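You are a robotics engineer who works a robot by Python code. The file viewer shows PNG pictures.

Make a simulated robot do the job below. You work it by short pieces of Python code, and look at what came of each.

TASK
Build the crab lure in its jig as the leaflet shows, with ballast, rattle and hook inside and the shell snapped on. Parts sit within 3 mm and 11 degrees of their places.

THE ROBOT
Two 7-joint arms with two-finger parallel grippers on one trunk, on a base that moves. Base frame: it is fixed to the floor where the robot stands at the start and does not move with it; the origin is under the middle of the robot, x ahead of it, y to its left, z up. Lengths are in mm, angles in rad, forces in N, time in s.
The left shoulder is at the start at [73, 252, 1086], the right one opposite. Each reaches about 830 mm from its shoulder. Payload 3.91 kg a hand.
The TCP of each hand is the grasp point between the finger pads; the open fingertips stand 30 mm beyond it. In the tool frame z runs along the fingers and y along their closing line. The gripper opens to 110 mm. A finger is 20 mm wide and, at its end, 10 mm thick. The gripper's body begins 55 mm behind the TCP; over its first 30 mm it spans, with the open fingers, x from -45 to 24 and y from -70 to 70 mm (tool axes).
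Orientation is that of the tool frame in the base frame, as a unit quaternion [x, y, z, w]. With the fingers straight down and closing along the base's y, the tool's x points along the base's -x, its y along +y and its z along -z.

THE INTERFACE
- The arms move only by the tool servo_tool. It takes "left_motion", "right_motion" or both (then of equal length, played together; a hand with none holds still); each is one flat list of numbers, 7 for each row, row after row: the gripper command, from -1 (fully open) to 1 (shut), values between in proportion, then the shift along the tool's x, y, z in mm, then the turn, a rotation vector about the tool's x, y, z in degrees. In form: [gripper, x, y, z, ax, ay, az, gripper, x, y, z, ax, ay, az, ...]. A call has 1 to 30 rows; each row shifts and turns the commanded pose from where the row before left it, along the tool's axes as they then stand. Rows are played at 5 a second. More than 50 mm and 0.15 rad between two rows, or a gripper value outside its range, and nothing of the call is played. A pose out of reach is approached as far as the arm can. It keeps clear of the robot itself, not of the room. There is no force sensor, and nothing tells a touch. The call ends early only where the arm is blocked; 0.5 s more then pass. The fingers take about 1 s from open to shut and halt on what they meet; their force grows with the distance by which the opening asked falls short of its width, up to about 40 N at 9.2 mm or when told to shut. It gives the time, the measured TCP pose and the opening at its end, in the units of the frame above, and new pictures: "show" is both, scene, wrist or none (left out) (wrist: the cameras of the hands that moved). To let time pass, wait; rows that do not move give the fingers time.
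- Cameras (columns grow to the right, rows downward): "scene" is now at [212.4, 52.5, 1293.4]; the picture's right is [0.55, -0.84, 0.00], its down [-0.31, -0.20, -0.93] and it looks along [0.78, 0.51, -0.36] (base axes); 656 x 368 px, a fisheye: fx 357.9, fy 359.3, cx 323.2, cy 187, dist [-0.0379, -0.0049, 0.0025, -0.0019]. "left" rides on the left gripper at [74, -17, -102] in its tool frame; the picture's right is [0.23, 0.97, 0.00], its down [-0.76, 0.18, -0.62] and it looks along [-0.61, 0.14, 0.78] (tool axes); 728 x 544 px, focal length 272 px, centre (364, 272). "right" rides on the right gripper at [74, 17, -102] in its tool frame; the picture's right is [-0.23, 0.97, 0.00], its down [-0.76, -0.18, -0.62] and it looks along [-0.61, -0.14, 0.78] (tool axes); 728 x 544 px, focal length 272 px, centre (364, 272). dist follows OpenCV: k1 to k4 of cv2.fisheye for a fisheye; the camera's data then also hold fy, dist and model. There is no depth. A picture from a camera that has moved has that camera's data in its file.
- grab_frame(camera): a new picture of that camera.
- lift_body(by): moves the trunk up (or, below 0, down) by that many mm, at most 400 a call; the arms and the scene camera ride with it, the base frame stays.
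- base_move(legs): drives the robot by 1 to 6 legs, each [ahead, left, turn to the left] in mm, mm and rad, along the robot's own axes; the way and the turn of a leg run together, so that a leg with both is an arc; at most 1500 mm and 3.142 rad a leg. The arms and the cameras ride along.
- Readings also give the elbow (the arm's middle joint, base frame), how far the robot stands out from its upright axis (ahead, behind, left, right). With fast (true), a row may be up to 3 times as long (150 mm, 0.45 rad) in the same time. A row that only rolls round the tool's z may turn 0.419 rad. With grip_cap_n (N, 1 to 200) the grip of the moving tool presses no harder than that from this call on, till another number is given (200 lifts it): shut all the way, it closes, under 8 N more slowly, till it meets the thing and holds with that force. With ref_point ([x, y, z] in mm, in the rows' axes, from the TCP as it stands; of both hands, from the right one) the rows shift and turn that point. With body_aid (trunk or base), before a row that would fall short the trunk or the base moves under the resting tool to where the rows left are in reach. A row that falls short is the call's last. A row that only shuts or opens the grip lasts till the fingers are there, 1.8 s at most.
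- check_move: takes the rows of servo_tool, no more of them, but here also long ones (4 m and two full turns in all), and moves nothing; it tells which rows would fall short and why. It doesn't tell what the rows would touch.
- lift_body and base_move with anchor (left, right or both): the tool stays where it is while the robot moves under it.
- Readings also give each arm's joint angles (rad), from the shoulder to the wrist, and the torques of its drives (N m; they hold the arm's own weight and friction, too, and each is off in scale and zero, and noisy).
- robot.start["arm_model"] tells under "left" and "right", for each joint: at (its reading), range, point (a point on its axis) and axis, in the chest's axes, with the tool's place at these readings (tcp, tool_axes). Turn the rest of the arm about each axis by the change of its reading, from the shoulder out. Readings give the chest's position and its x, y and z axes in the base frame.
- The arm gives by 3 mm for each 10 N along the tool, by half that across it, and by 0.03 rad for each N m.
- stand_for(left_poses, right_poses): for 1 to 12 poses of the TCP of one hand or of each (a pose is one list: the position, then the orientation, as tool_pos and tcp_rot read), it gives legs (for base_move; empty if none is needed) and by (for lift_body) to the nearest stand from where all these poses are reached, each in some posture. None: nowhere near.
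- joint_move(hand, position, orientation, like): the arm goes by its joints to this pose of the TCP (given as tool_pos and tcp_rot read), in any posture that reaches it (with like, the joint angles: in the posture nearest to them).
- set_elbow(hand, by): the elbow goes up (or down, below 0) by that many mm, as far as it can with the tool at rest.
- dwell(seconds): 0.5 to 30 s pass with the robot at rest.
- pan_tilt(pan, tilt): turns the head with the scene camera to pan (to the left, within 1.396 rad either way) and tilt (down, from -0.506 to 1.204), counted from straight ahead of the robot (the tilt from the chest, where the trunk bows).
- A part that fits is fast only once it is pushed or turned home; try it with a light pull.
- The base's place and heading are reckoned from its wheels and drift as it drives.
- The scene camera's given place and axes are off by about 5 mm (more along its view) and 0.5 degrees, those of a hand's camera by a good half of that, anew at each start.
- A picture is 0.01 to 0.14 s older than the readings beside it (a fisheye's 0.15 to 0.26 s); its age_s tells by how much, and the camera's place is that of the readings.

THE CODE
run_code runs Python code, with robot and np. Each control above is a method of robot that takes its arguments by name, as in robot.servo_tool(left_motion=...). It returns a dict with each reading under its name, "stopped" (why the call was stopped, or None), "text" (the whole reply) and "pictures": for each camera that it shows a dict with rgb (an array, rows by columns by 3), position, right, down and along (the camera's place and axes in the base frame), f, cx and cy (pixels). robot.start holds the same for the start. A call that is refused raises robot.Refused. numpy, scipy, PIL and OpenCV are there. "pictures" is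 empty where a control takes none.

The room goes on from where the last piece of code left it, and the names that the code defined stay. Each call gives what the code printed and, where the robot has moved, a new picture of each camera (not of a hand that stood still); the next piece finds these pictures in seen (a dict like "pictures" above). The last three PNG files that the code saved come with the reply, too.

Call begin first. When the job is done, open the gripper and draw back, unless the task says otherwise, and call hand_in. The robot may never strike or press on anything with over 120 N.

Request:
begin()

```text
The code runs in /workdir/runs/start0.
t: 0.0
left_tool_pos: [315.7, 369.3, 1075.6]
left_tcp_rot: [0.001, 1.0, 0.0, 0.0]
left_gripper_width: 110.2
left_joint angles: [0.565, 1.819, 0.508, 2.278, -1.023, 1.789, -2.311]
left_joint torques: [5.99, 11.66, 6.21, -1.64, 0.21, -0.08, -0.14]
left_elbow: [98.4, 569.7, 1183.9]
right_tool_pos: [361.3, 55.8, 1161.8]
right_tcp_rot: [0.0, 1.0, 0.001, 0.001]
right_gripper_width: 110.1
right_joint angles: [2.494, 0.0, -1.147, 1.557, -1.157, 1.969, -1.417]
right_joint torques: [10.2, 2.32, 5.14, -2.67, 0.06, 0.11, 0.01]
right_elbow: [377.5, -225.0, 1222.9]
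trunk travel left (down, up): [-350.0, 164.0]
robot x, y, heading: [-1.4, 1.7, 0.001]
stands out: [447.0, 306.0, 647.0, 316.0]
chest position: [55.7, -0.8, 1097.2]
chest axes: [[0.8595, 0.0, -0.5112], [0.0, 1.0, 0.0], [0.5112, 0.0, 0.8595]]
head pan, tilt: [0.578, 0.374]
at 0 s; pictures: scene, right, left
```

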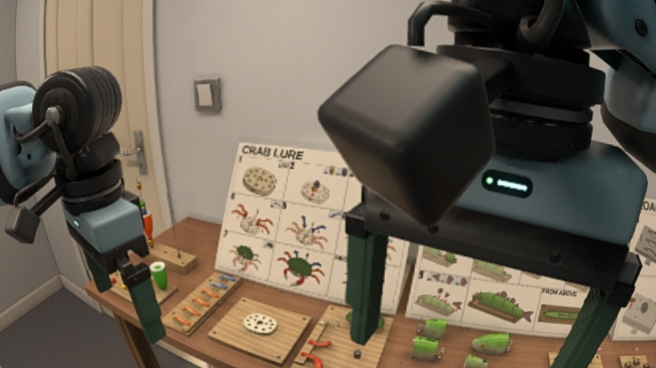

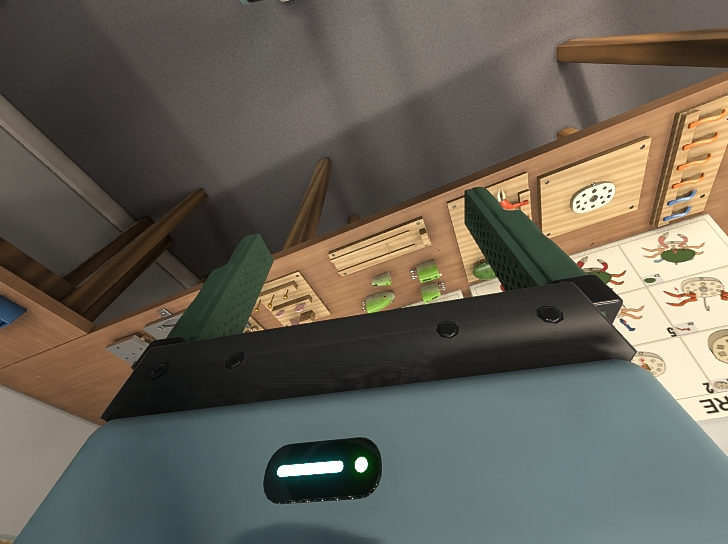

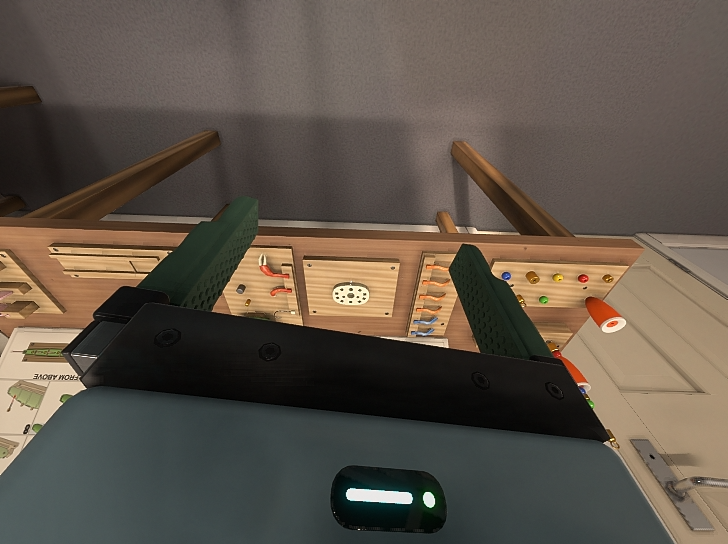

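```python
import json
s=robot.start
for k,v in s.items():
    if k!='pictures': print(k, v if k!='text' else '')
for k,p in s['pictures'].items():
    print(k,{a:(b if a!='rgb' else b.shape) for a,b in p.items()})
```

```text
stopped None
text 
t 0.0
left_tool_pos [315.7, 369.3, 1075.6]
left_tcp_rot [0.001, 1.0, 0.0, 0.0]
left_gripper_width 110.2
left_joint angles [0.565, 1.819, 0.508, 2.278, -1.023, 1.789, -2.311]
left_joint torques [5.99, 11.66, 6.21, -1.64, 0.21, -0.08, -0.14]
left_elbow [98.4, 569.7, 1183.9]
right_tool_pos [361.3, 55.8, 1161.8]
right_tcp_rot [0.0, 1.0, 0.001, 0.001]
right_gripper_width 110.1
right_joint angles [2.494, 0.0, -1.147, 1.557, -1.157, 1.969, -1.417]
right_joint torques [10.2, 2.32, 5.14, -2.67, 0.06, 0.11, 0.01]
right_elbow [377.5, -225.0, 1222.9]
trunk travel left (down, up) [-350.0, 164.0]
robot x, y, heading [-1.4, 1.7, 0.001]
stands out [447.0, 306.0, 647.0, 316.0]
chest position [55.7, -0.8, 1097.2]
chest axes [[0.8595, 0.0, -0.5112], [0.0, 1.0, 0.0], [0.5112, 0.0, 0.8595]]
head pan, tilt [0.578, 0.374]
arm_model {'left': {'at': [0.56496, 1.81881, 0.50754, 2.278, -1.02224, 1.78931, -2.31099], 'range': [[-1.15192, 2.96706], [-0.40143, 2.56563], [-2.56563, 2.56563], [0.03491, 2.51327], [-2.86234, 2.86234], [-2.00713, 2.00713], [-3.00197, 3.00197]], 'point': [[20.0, 182.0, 0.0], [20.0, 252.0, 0.0], [6.9, 348.8, 20.7], [-9.2, 571.0, 95.0], [42.0, 520.0, 168.0], [137.0, 369.4, 277.4], [165.2, 369.4, 230.1]], 'axis': [[0.0, -1.0, 0.0], [0.8447, 0.0, 0.5353], [0.1314, -0.9694, -0.2074], [0.864, 0.2146, -0.4555], [-0.4548, 0.7206, -0.5233], [0.6347, 0.6745, 0.3771], [-0.5112, 0.0006, 0.8595]], 'slides': [False, False, False, False, False, False, False], 'tcp': [234.2, 369.3, 114.1], 'tool_axes': [[-0.8595, -0.0001, -0.5112], [0.0002, 1.0, -0.0005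], [0.5112, -0.0006, -0.8595]]}, 'right': {'at': [2.4939, -0.00052, -1.14633, 1.55614, -1.15733, 1.96786, -1.41668], 'range': [[-1.15192, 2.96706], [-0.40143, 2.56563], [-2.56563, 2.56563], [0.03491, 2.51327], [-2.86234, 2.86234], [-2.00713, 2.00713], [-3.00197, 3.00197]], 'point': [[20.0, -182.0, 0.0], [20.0, -252.0, 0.0], [80.2, -251.9, 79.6], [210.9, -224.5, 272.8], [197.8, -135.3, 322.2], [131.0, 55.0, 376.5], [159.1, 55.1, 329.2]], 'axis': [[0.0, -1.0, 0.0], [0.7975, 0.0, -0.6034], [0.6034, 0.0006, 0.7975], [-0.7266, -0.4118, 0.55], [-0.3198, 0.9112, 0.2598], [-0.8489, -0.1537, -0.5058], [0.5119, 0.0001, -0.8591]], 'slides': [False, False, False, False, False, False, False], 'tcp': [228.2, 55.1, 213.2], 'tool_axes': [[-0.8591, -0.0002, -0.5119], [-0.0003, 1.0, 0.0], [0.5119, 0.0001, -0.8591]]}}
scene {'position': array([ 212.4,   52.5, 1293.4]), 'right': array([ 0.5461, -0.8377,  0.    ]), 'down': array([-0.3057, -0.1993, -0.9311]), 'along': array([ 0.78  ,  0.5085, -0.3649]), 'f': 357.9, 'cx': 323.2, 'cy': 187.0, 'fy': 359.3, 'dist': array([-0.0379, -0.0049,  0.0025, -0.0019]), 'model': 'fisheye', 'age_s': 0.217, 'rgb': (368, 656, 3)}
right {'position': array([ 287.5,   73. , 1264.8]), 'right': array([0.2288, 0.9735, 0.002 ]), 'down': array([ 0.761 , -0.1802,  0.6231]), 'along': array([ 0.607 , -0.141 , -0.7821]), 'f': 272.2, 'cx': 364.0, 'cy': 272.0, 'age_s': 0.111, 'rgb': (544, 728, 3)}
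left {'position': array([ 242.7,  353.4, 1178.4]), 'right': array([-2.280e-01,  9.736e-01, -4.000e-04]), 'down': array([0.7611, 0.1784, 0.6237]), 'along': array([ 0.6073,  0.1419, -0.7817]), 'f': 272.2, 'cx': 364.0, 'cy': 272.0, 'age_s': 0.123, 'rgb': (544, 728, 3)}
at 0 s; pictures: none, as the robot has not moved
```

```python
import cv2, time
from PIL import Image
from scipy.spatial.transform import Rotation as Rot
def save(img,name):
    Image.fromarray(np.ascontiguousarray(img)).save(name)
def crop(p,x0,y0,x1,y1,sc=4,name='c.png',rot=False,grid=0):
    im=p['rgb'] if isinstance(p,dict) else p
    x0=max(0,int(x0));y0=max(0,int(y0));x1=min(im.shape[1],int(x1));y1=min(im.shape[0],int(y1))
    c=cv2.resize(im[y0:y1,x0:x1],None,fx=sc,fy=sc,interpolation=cv2.INTER_CUBIC)
    if grid:
        c=c.copy()
        for x in range((x0//grid+1)*grid,x1,grid):
            X=int((x-x0+0.5)*sc); cv2.line(c,(X,0),(X,8),(0,255,255),1); cv2.putText(c,str(x),(X-12,20),0,0.4,(0,255,255),1)
            for y in range((y0//grid+1)*grid,y1,grid):
                Y=int((y-y0+0.5)*sc); cv2.circle(c,(X,Y),1,(0,255,255),-1)
        for y in range((y0//grid+1)*grid,y1,grid):
            Y=int((y-y0+0.5)*sc); cv2.line(c,(0,Y),(8,Y),(0,255,255),1); cv2.putText(c,str(y),(10,Y+4),0,0.4,(0,255,255),1)
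    if rot: c=c[::-1,::-1]
    save(c,name); return c
def ray(p,u,v):
    if p.get('model')=='fisheye':
        K=np.array([[p['f'],0,p['cx']],[0,p['fy'],p['cy']],[0,0,1.]])
        xy=cv2.fisheye.undistortPoints(np.array([[[u,v]]],float),K,np.array(p['dist'],float))[0,0]
    else: xy=((u-p['cx'])/p['f'],(v-p['cy'])/p['f'])
    d=p['right']*xy[0]+p['down']*xy[1]+p['along']
    return d/np.linalg.norm(d)
def hit(p,u,v,z):
    d=ray(p,u,v); o=np.array(p['position']); return o+d*(z-o[2])/d[2]
def proj(p,X):
    X=np.atleast_2d(np.array(X,float))-p['position']
    c=np.stack([X@p['right'],X@p['down'],X@p['along']],1)
    if p.get('model')=='fisheye':
        K=np.array([[p['f'],0,p['cx']],[0,p['fy'],p['cy']],[0,0,1.]])
        return cv2.fisheye.projectPoints(c[None],np.zeros(3),np.zeros(3),K,np.array(p['dist'],float))[0][0]
    return np.stack([p['cx']+p['f']*c[:,0]/c[:,2],p['cy']+p['f']*c[:,1]/c[:,2]],1)
def tri(obs):
    A=np.zeros((3,3));b=np.zeros(3)
    for p,u,v in obs:
        d=ray(p,u,v);M=np.eye(3)-np.outer(d,d);A+=M;b+=M@p['position']
    X=np.linalg.solve(A,b)
    return X,[np.round(proj(p,X)[0]-[u,v],1).tolist() for p,u,v in obs]
P0=robot.start['pictures']
crop(P0['scene'],80,130,420,368,4,'a.png')
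crop(P0['left'],200,220,660,360,3,'b.png',rot=True)
crop(P0['right'],440,80,728,440,4,'c.png',rot=True)
print(tri([(P0['left'],350,294),(P0['right'],593,197),(P0['scene'],260,323)]))
```

```text
(array([548.17783805, 400.79099117, 845.6790624 ]), [[-0.1, -1.9], [4.9, -0.4], [3.0, 0.5]])
at 0 s; pictures: a.png, b.png, c.png
```

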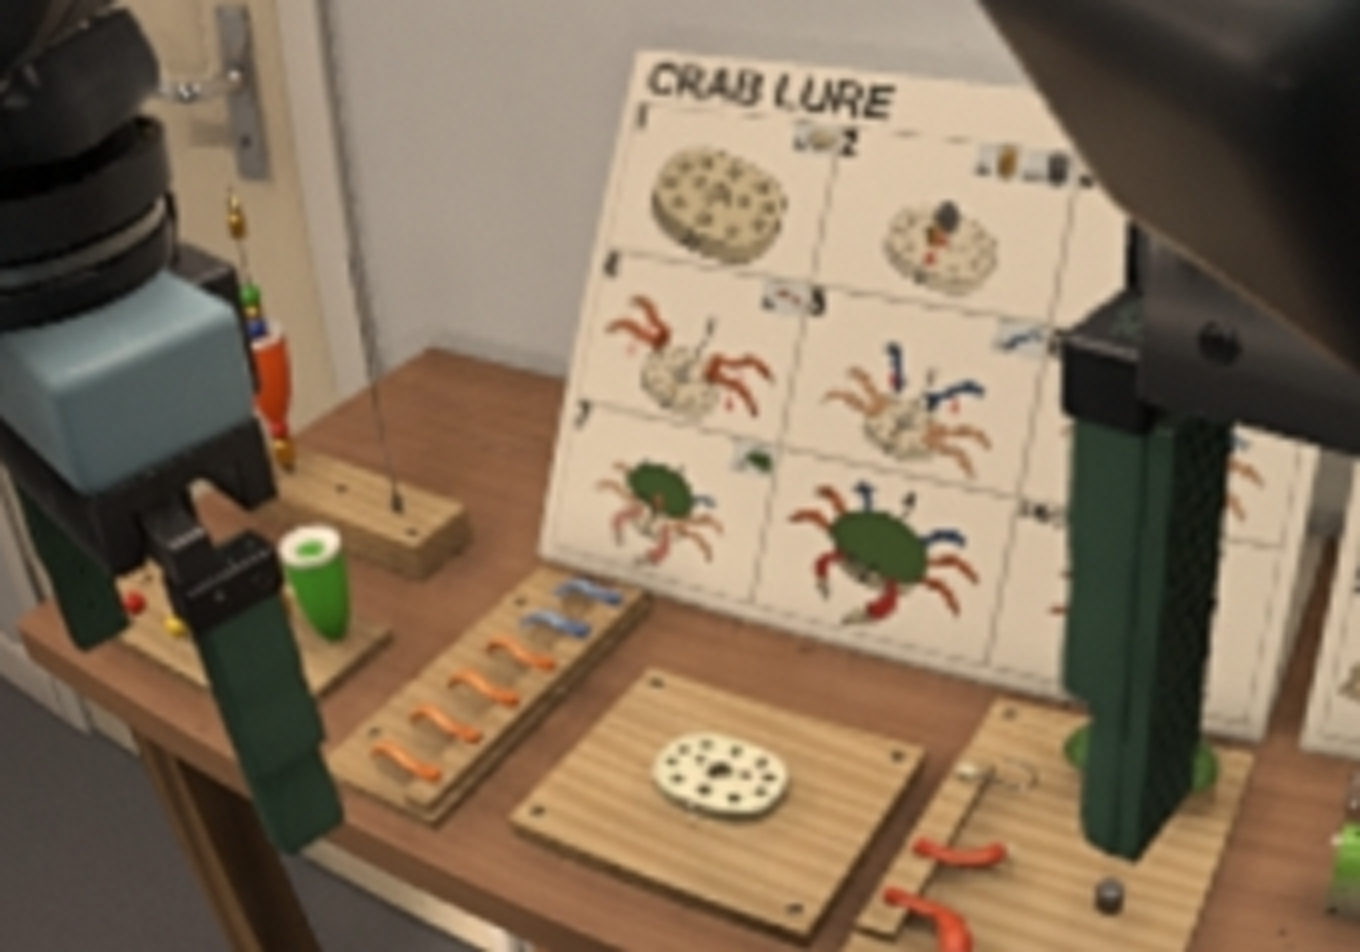

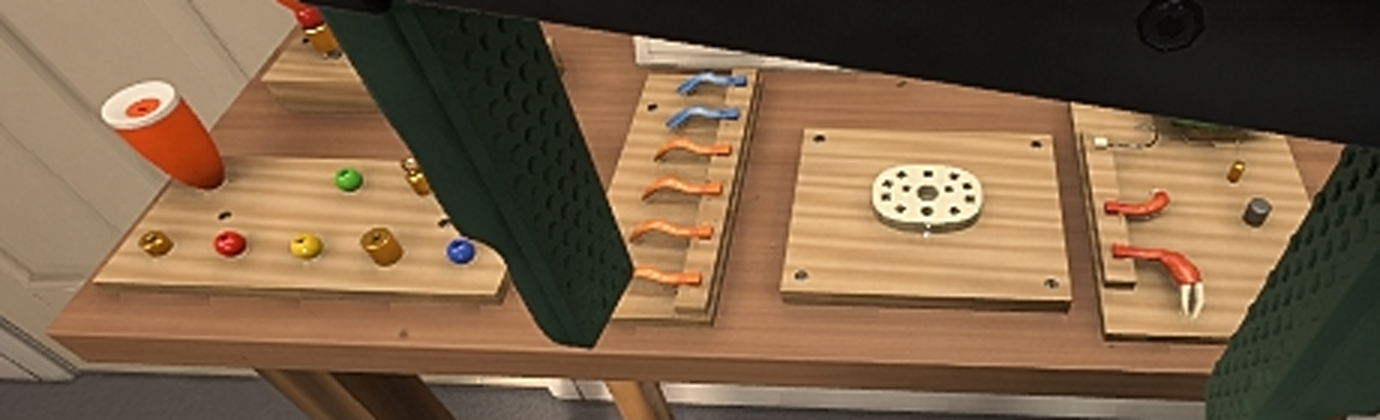

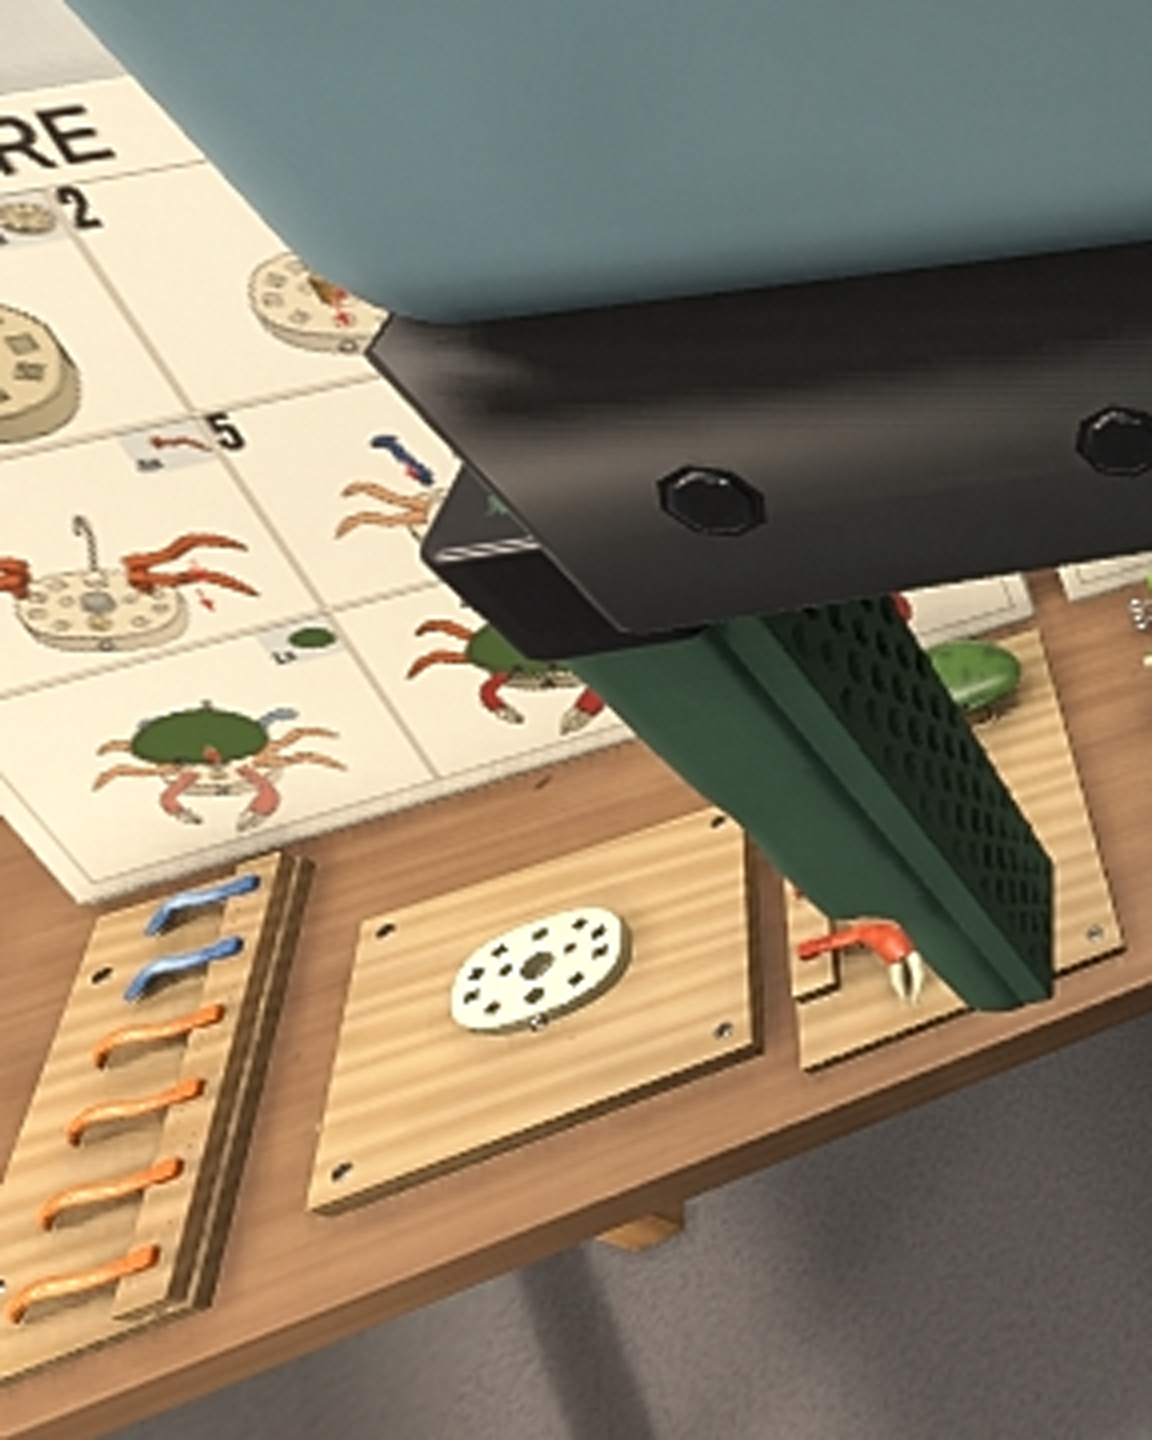

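```python
ST={}
def upd(r):
    global LAST
    LAST=r
    for h in('left','right'):
        if h+'_tool_pos' in r:
            ST[h]=dict(p=np.array(r[h+'_tool_pos'],float),R=Rot.from_quat(r[h+'_tcp_rot']),w=r[h+'_gripper_width'],q=r.get(h+'_joint angles'),tq=r.get(h+'_joint torques'))
    return r
upd(robot.start)
G={'left':-1.,'right':-1.}
def gw(w): return float(np.clip(1-2*w/110.,-1,1))
DOWN=Rot.from_quat([0,1,0,0])
def ori(yaw=0,pitch=0,roll=0):
    # yaw about base z (deg); pitch>0: fingers point forward (tool -x side); 
    return Rot.from_euler('z',yaw,degrees=True)*Rot.from_euler('y',-pitch,degrees=True)*Rot.from_euler('x',roll,degrees=True)*DOWN
def mkrows(p0,R0,p1,R1,g,step=40,astep=7.5,nmin=1):
    rv=(R0.inv()*R1).as_rotvec()
    n=int(max(nmin,np.ceil(np.linalg.norm(p1-p0)/step),np.ceil(np.degrees(np.linalg.norm(rv))/astep)))
    rows=[];R=R0
    for i in range(n):
        d=R.inv().apply((p1-p0)/n); rows.append([g,*d,*np.degrees(rv/n)]); R=R*Rot.from_rotvec(rv/n)
    return rows
def play(h,rows,**kw):
    r=None
    for i in range(0,len(rows),30):
        r=upd(robot.servo_tool(**{h+'_motion':[float(x) for row in rows[i:i+30] for x in row]},**kw))
        if r['stopped']: print('STOPPED',r['stopped']); break
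    return r
def go(h,p=None,R=None,w=None,step=40,astep=7.5,hold=1,verbose=True,**kw):
    if w is not None: G[h]=gw(w)
    p=ST[h]['p'] if p is None else np.array(p,float); R=ST[h]['R'] if R is None else R
    rows=mkrows(ST[h]['p'],ST[h]['R'],p,R,G[h],step,astep)+[[G[h],0,0,0,0,0,0]]*hold
    r=play(h,rows,**kw)
    if verbose: print(h,'at',ST[h]['p'],'err',np.round(ST[h]['p']-p,1),'ang',np.round(np.degrees((ST[h]['R']*R.inv()).as_rotvec()),2),'w',ST[h]['w'])
    return r
def chk(h,p,R):
    rows=mkrows(ST[h]['p'],ST[h]['R'],np.array(p,float),R,G[h],60,12)
    return robot.check_move(**{h+'_motion':[float(x) for row in rows for x in row]})['text']
def snap(c):
    return robot.grab_frame(camera=c)['pictures'][c]
print(chk('right',[300,-250,1120],DOWN))
print(chk('left',[430,390,1080],ori(0,50)))
go('right',[300,-250,1120],DOWN)
go('left',[430,390,1080],ori(0,50))
print(LAST['text'])
```

```text
right hand would fall short: row 2, 3, 4, 5, 6 (row 2: the arm would meet the robot's body; short by 9.0 mm and 0.0 rad; another posture of the arm reaches the last pose; with body_aid the robot looks for a place from which the rows are in reach)
every row is in reach
right at [ 343.5  -41.3 1150.9] err [ 43.5 208.7  30.9] ang [ 0.11 -0.23  0.  ] w 110.1
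left at [ 432.   389.4 1080.3] err [ 2.  -0.6  0.3] ang [ 0.01 -0.05  0.26] w 110.2
t: 3.2
left_tool_pos: [432.0, 389.4, 1080.3]
left_tcp_rot: [-0.002, 0.906, 0.001, 0.423]
left_gripper_width: 110.2
left_joint angles: [0.613, 1.398, 0.51, 2.436, -1.876, 1.475, -2.367]
left_joint torques: [6.66, 11.88, 6.76, -0.23, -0.26, -0.56, -0.18]
left_elbow: [104.6, 581.8, 1042.9]
right_tool_pos: [343.8, -41.5, 1150.9]
right_tcp_rot: [0.0, 1.0, 0.001, 0.002]
right_gripper_width: 110.1
right_joint angles: [2.583, 0.33, -1.255, 1.876, -0.979, 1.841, -1.438]
right_joint torques: [9.38, 0.92, 4.9, -4.24, 0.07, 0.11, 0.02]
right_elbow: [357.7, -334.6, 1241.2]
left joints allow a turn about the tool's z of: [0.524, -5.585]
trunk travel left (down, up): [-350.0, 164.0]
robot x, y, heading: [-1.4, 1.7, 0.001]
stands out: [460.0, 306.0, 656.0, 397.0]
chest position: [55.5, 0.9, 1094.8]
chest axes: [[0.8591, 0.0, -0.5118], [0.0, 1.0, 0.0], [0.5118, 0.0, 0.8591]]
head pan, tilt: [0.578, 0.374]
at 3 s; pictures: scene, right, left
```

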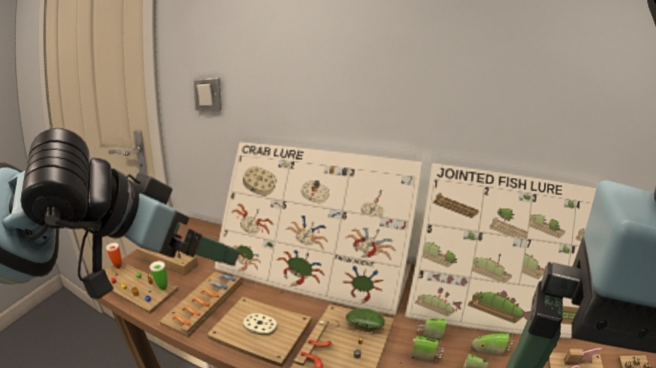

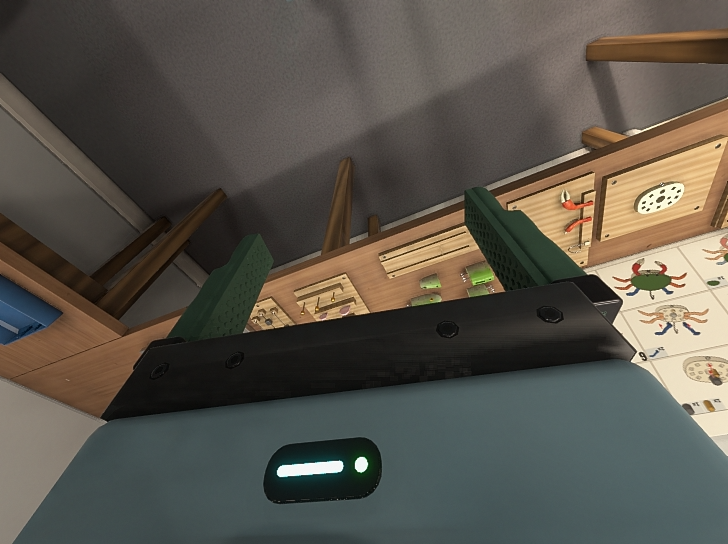

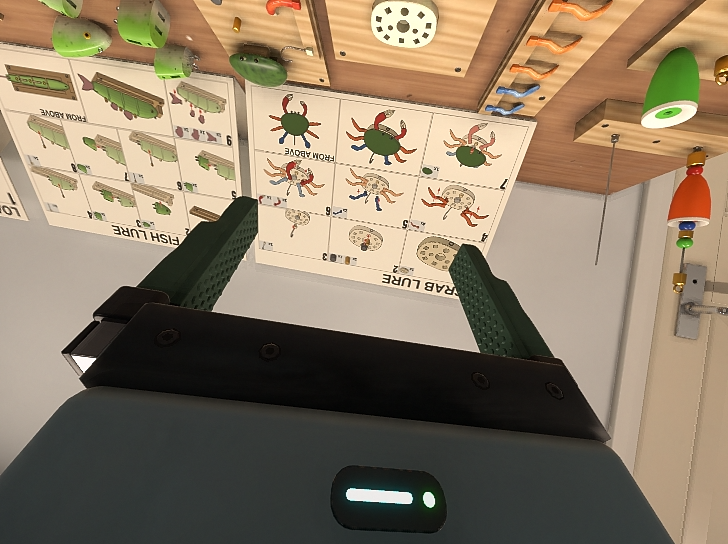

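```python
S=seen['scene'];L=seen['left']
print('TL',tri([(S,239,142),(L,485,303)]))
print('TR',tri([(S,421,161),(L,255,262)]))
print('BR',tri([(S,395,316),(L,246,87)]))
print('BL',tri([(S,215,269),(L,535,121)]))
print('jig',tri([(S,260,323),(L,404,24),(P0['left'],350,294)]))
crop(L,230,70,550,310,4,'a.png',rot=True)
```

```text
TL (array([ 802.97964634,  691.22588234, 1085.71376359]), [[-1.7, -1.6], [-2.0, -2.5]])
TR (array([ 852.59137184,  243.39265609, 1092.3996869 ]), [[0.5, 1.5], [0.5, 1.5]])
BR (array([711.15952619, 214.95196775, 839.33704626]), [[0.0, -3.3], [-1.7, -5.4]])
BL (array([613.93831687, 602.13530239, 848.9729249 ]), [[-0.1, -0.4], [-0.0, -0.9]])
jig (array([544.00509271, 402.59883649, 851.27652037]), [[0.3, -1.1], [-2.4, -0.5], [1.4, -1.2]])
at 3 s; pictures: a.png
```

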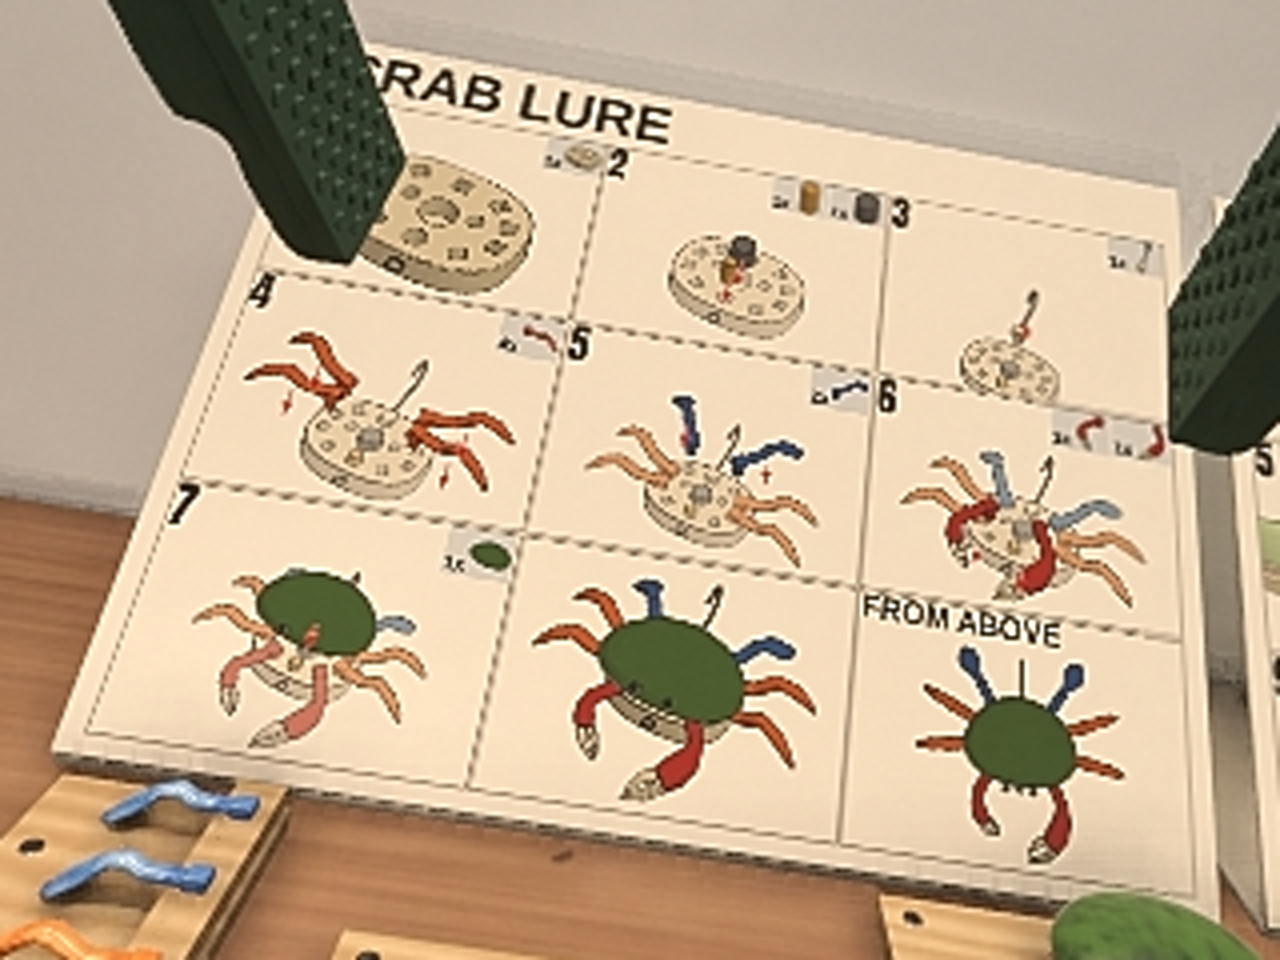

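```python
CAM={'left':np.array([74,-17,-102.]),'right':np.array([74,17,-102.])}
BL_=np.array([614,602,849.]);BR_=np.array([711,215,840.]);TL_=np.array([770,640,1088.]);TR_=np.array([852,243,1092.])
eu=(BR_-BL_)/np.linalg.norm(BR_-BL_); ev=(TR_-BR_); ev-=eu*(ev@eu); print(np.linalg.norm(ev)); ev/=np.linalg.norm(ev); en=np.cross(eu,ev); print(eu,ev,en)
def leafpose(u,v,pitch=35,d=60):
    R=ori(14,pitch)
    X=BL_+eu*u+ev*v
    # look along direction 28 deg off tool z
    dirn=R.apply([-np.sin(np.radians(27)),0.08,np.cos(np.radians(27))])
    for s in np.arange(150,400,2.):
        p=X-dirn*s-R.apply(CAM['left'])
        tips=np.array([p+R.apply(t) for t in [(10,65,30),(-10,65,30),(10,-65,30),(-10,-65,30),(-45,70,-55),(-45,-70,-55)]])
        if ((tips-BL_)@en).min()>d and tips[:,2].min()>910: break
    return p,R,s
for uv in [(130,190),(270,190),(130,60),(290,60)]:
    p,R,s=leafpose(*uv); print(uv,p.round(),s,chk('left',p,R))
```

```text
290.11538807161924
[ 0.2430635  -0.96974818 -0.02255228] [0.48481056 0.10131277 0.86873152] [-0.84016597 -0.22209051  0.49476959]
(130, 190) [ 667.  477. 1072.] 218.0 every row is in reach
(270, 190) [ 701.  341. 1069.] 218.0 every row is in reach
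(130, 60) [604. 464. 959.] 218.0 every row is in reach
(290, 60) [643. 309. 956.] 218.0 every row is in reach
at 3 s; pictures: scene
```

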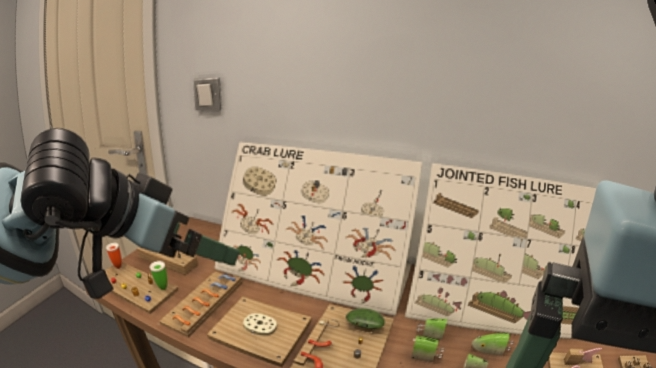

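```python
LF=[]
for i,uv in enumerate([(130,185),(270,185)]):
    p,R,s=leafpose(*uv,d=65); go('left',p,R,hold=2); LF.append(snap('left'))
    crop(LF[-1],130,0,600,330,3,f'l{i}.png',rot=True)
```

```text
left at [ 658.3  471.9 1067.9] err [-2.6 -3.4 -2. ] ang [ 0.22  0.09 -0.2 ] w 110.2
left at [ 696.5  343.  1069.5] err [1.6 3.4 2.8] ang [-0.15 -0.21 -0.08] w 110.2
at 7 s; pictures: scene, left, l0.png, l1.png
```

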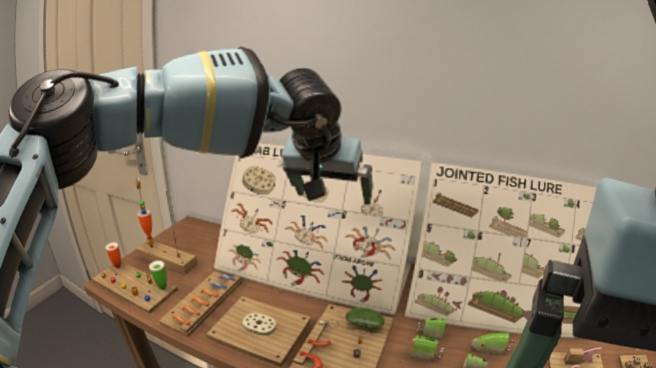

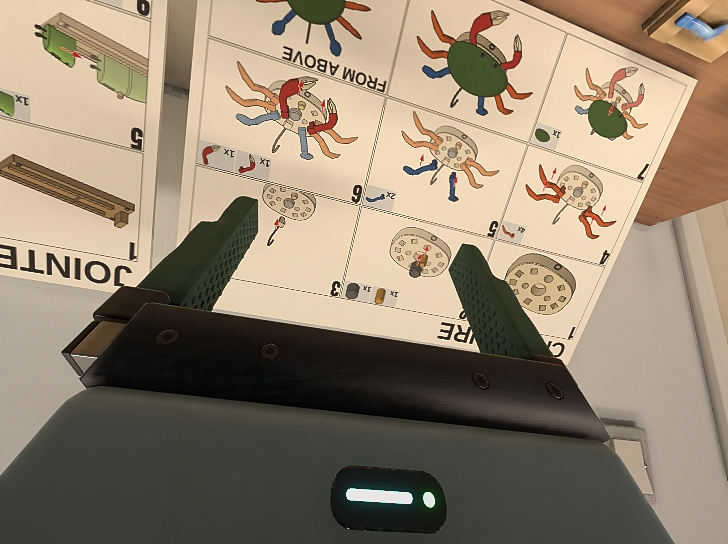

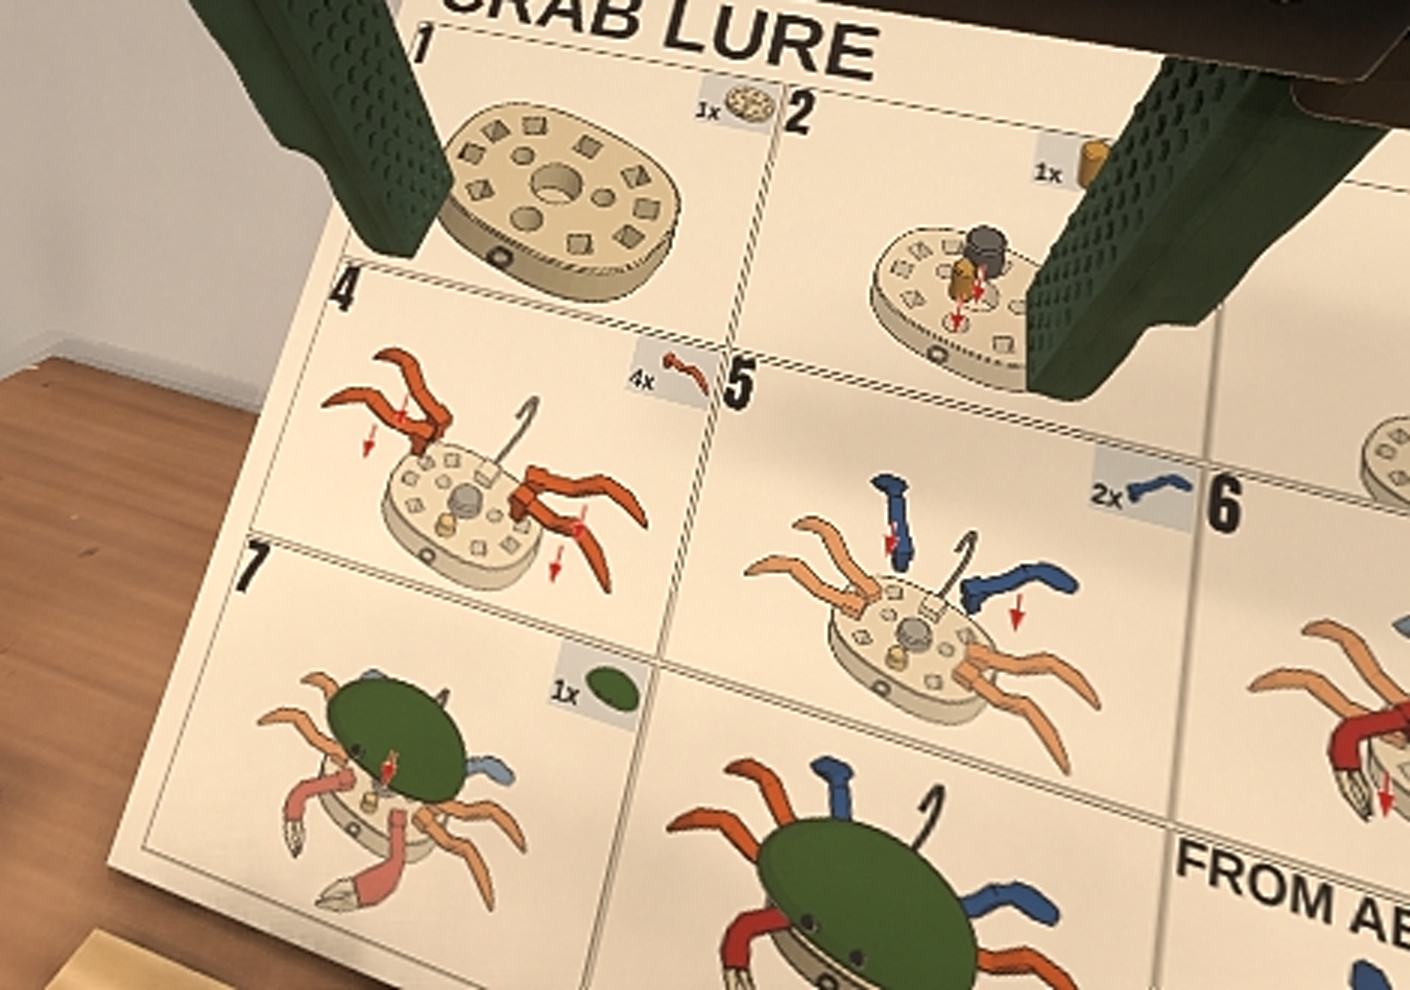

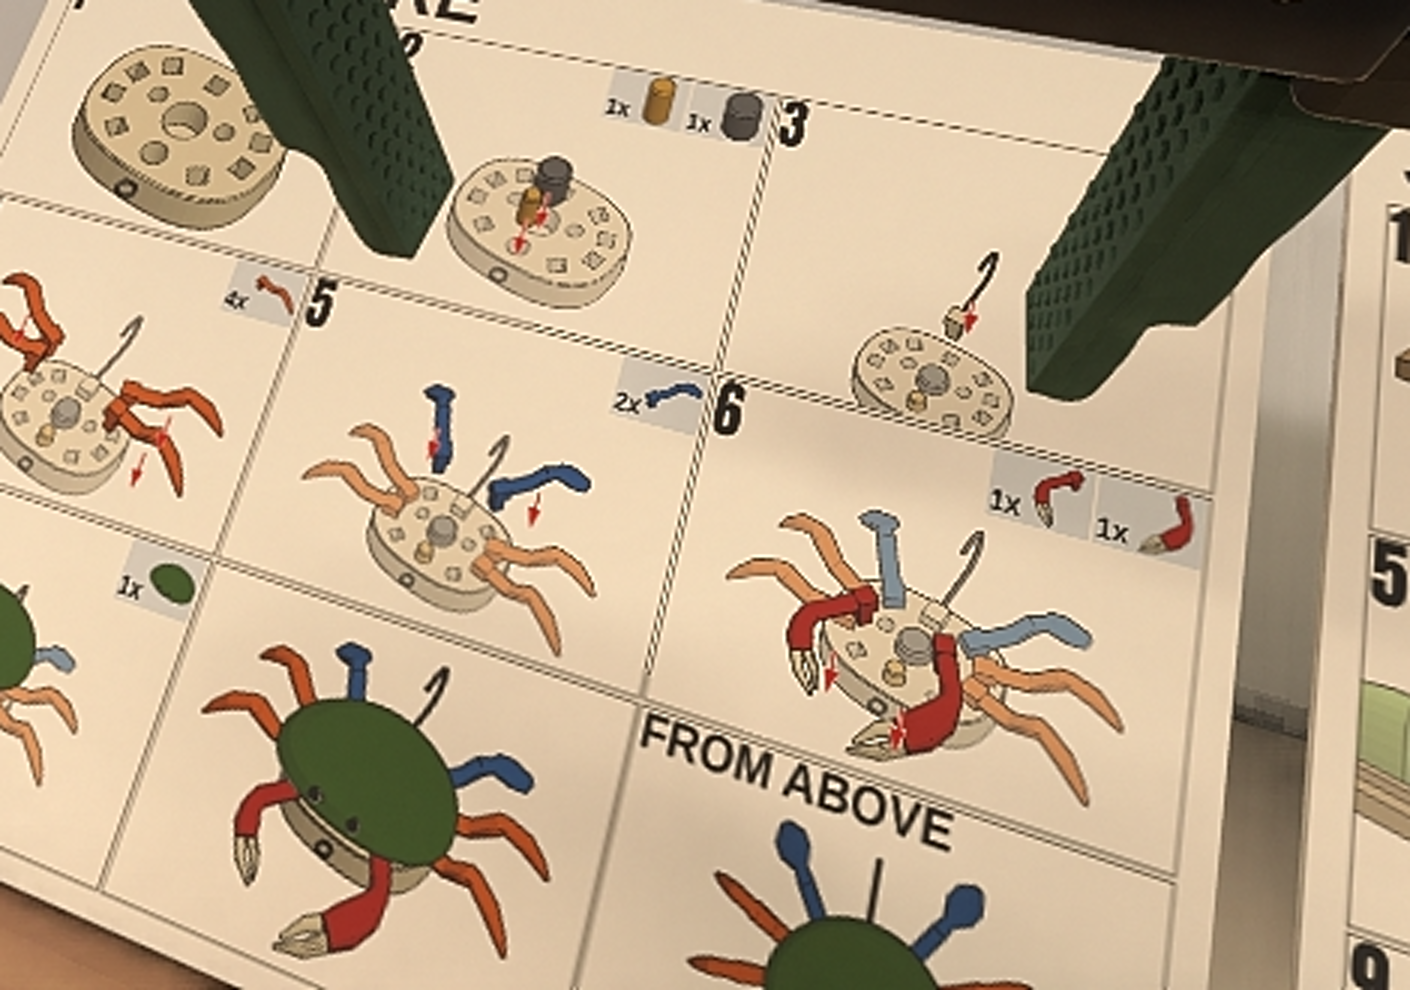

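```python
for i,uv in [(2,(300,75)),(3,(140,75))]:
    p,R,s=leafpose(*uv,d=65); go('left',p,R,hold=4); LF.append(snap('left'))
    crop(LF[-1],130,0,600,330,3,f'l{i}.png',rot=True)
```

```text
left at [647.8 301.2 969.5] err [-1.1  1.9 -1. ] ang [-0.3   0.14 -0.11] w 110.2
left at [609.9 453.7 975.5] err [-0.1 -0.8  1.4] ang [ 0.31 -0.04  0.31] w 110.2
at 10 s; pictures: scene, left, l2.png, l3.png
```

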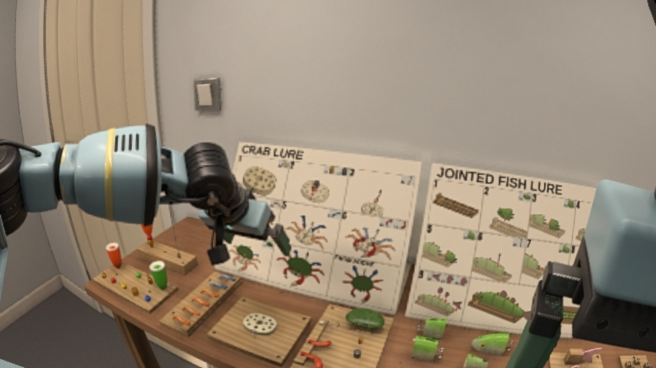

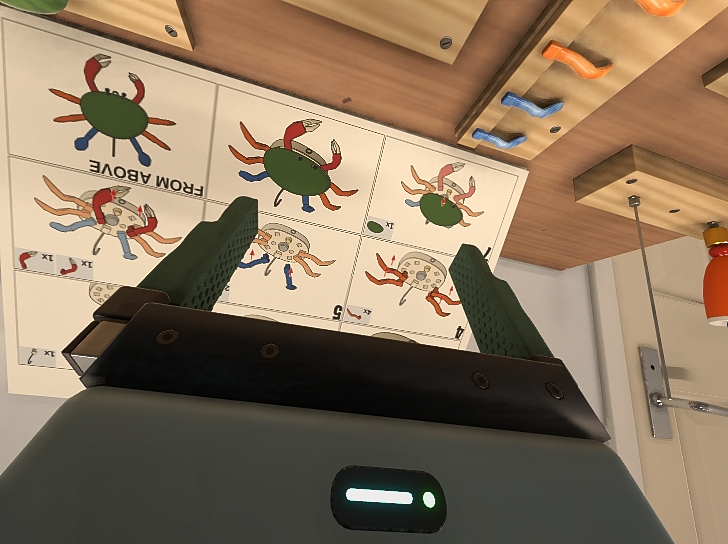

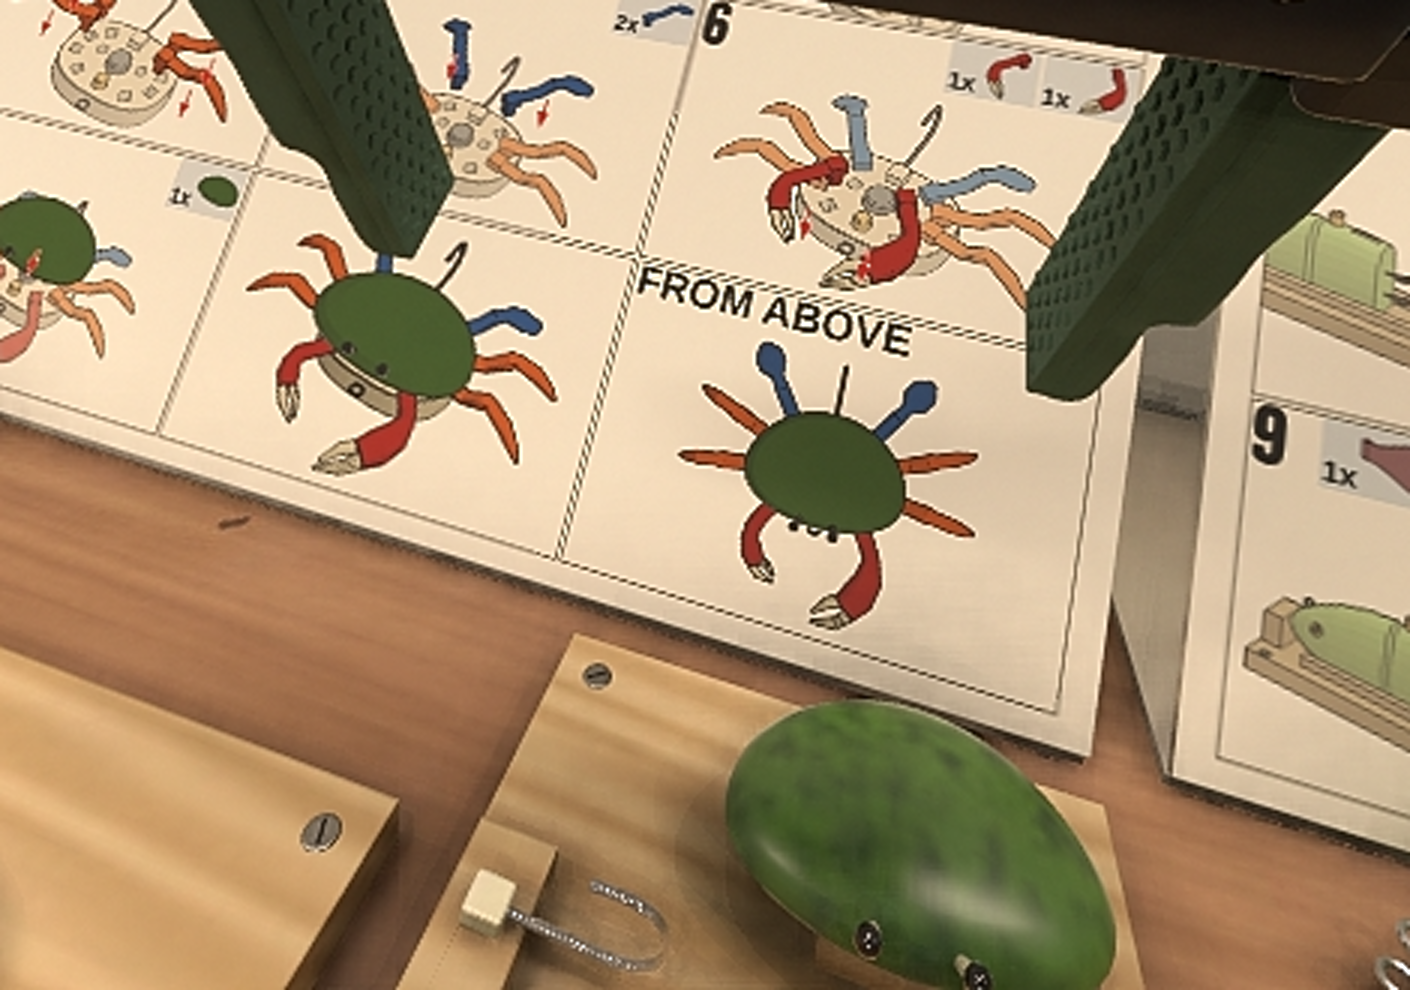

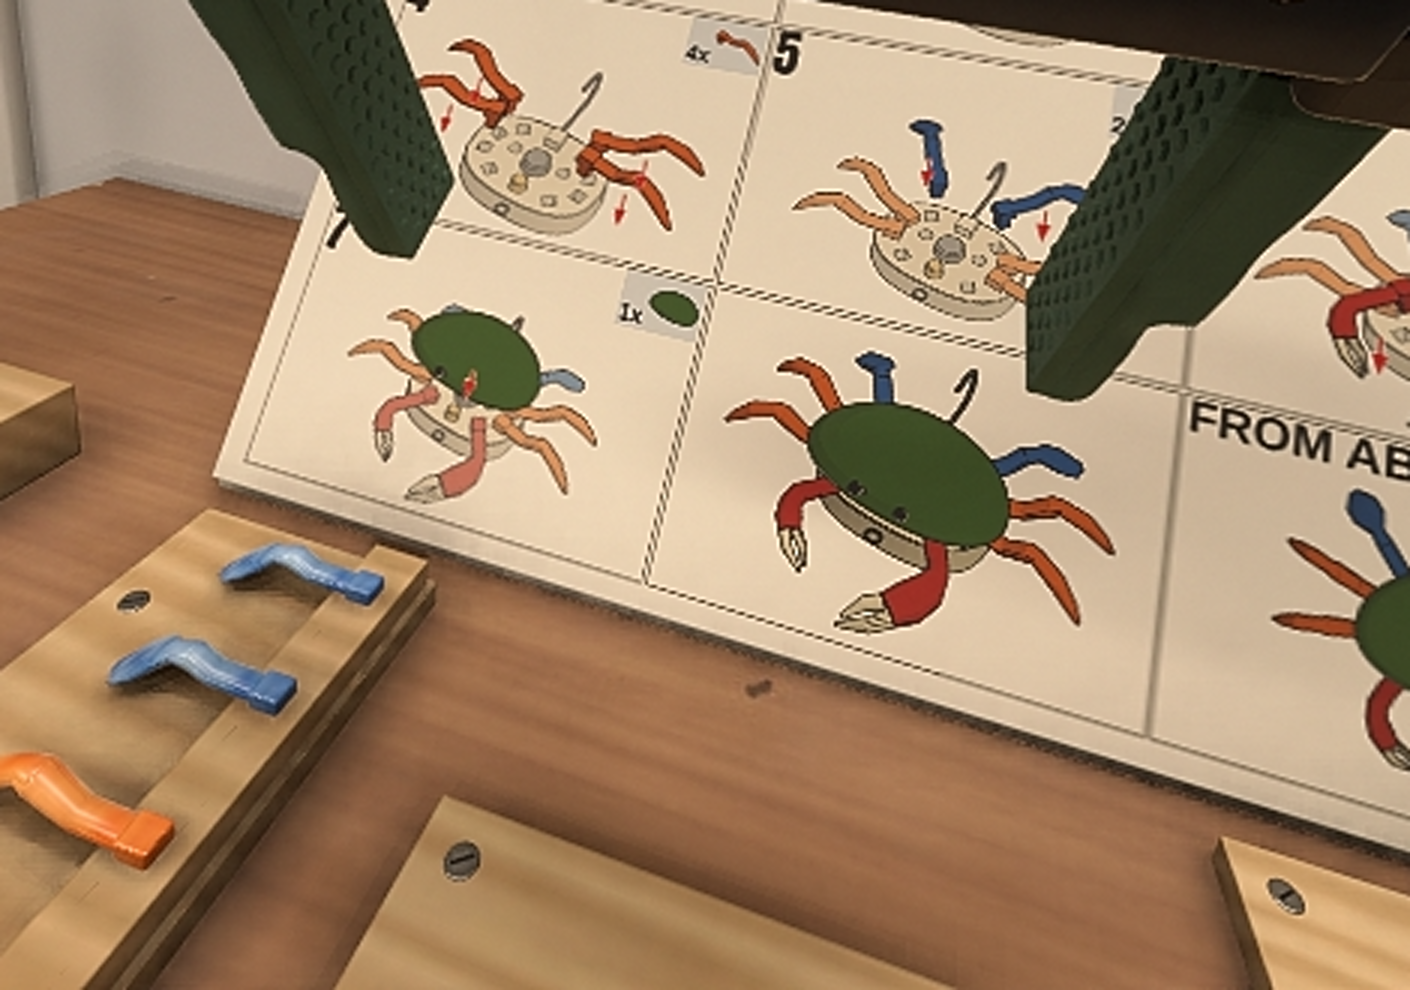

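```python
VIEWS=[]
def shot(h='left',tag=''):
    r=upd(robot.grab_frame(camera=h)); p=dict(r['pictures'][h]); p['tp']=ST[h]['p'].copy(); p['tR']=ST[h]['R']; p['tag']=tag; p['w']=ST[h]['w']; p['h']=h
    VIEWS.append(p); return p
def lookpose(X,yaw,pitch=0,tipz=905,off=27):
    R=ori(yaw,pitch); X=np.array(X,float)
    dirn=R.apply([-np.sin(np.radians(off)),0.1,np.cos(np.radians(off))])
    for s in np.arange(100,400,1.):
        p=X-dirn*s-R.apply(CAM['left'])
        tips=np.array([p+R.apply(t) for t in [(10,65,30),(-10,65,30),(10,-65,30),(-10,-65,30),(-45,70,-55),(-45,-70,-55),(100,-17,-80)]])
        if tips[:,2].min()>tipz: break
    return p,R
J=np.array([545,402,851.])
go('left',[560,430,990],ori(14,0))
p,R=lookpose(J,14,0,895); print(p); go('left',p,R,hold=3); v=shot(tag='jig0'); print(LAST['text'])
crop(v,230,60,500,260,5,'a.png',rot=True)
```

```text
left at [557.2 426.9 989. ] err [-2.8 -3.1 -1. ] ang [-0.23 -0.03 -0.22] w 110.2
[530.2592668  395.43900427 925.41929179]
left at [531.6 397.9 927.2] err [1.3 2.5 1.8] ang [0.34 0.04 0.25] w 110.2
taken
at 12 s; pictures: scene, left, a.png
```

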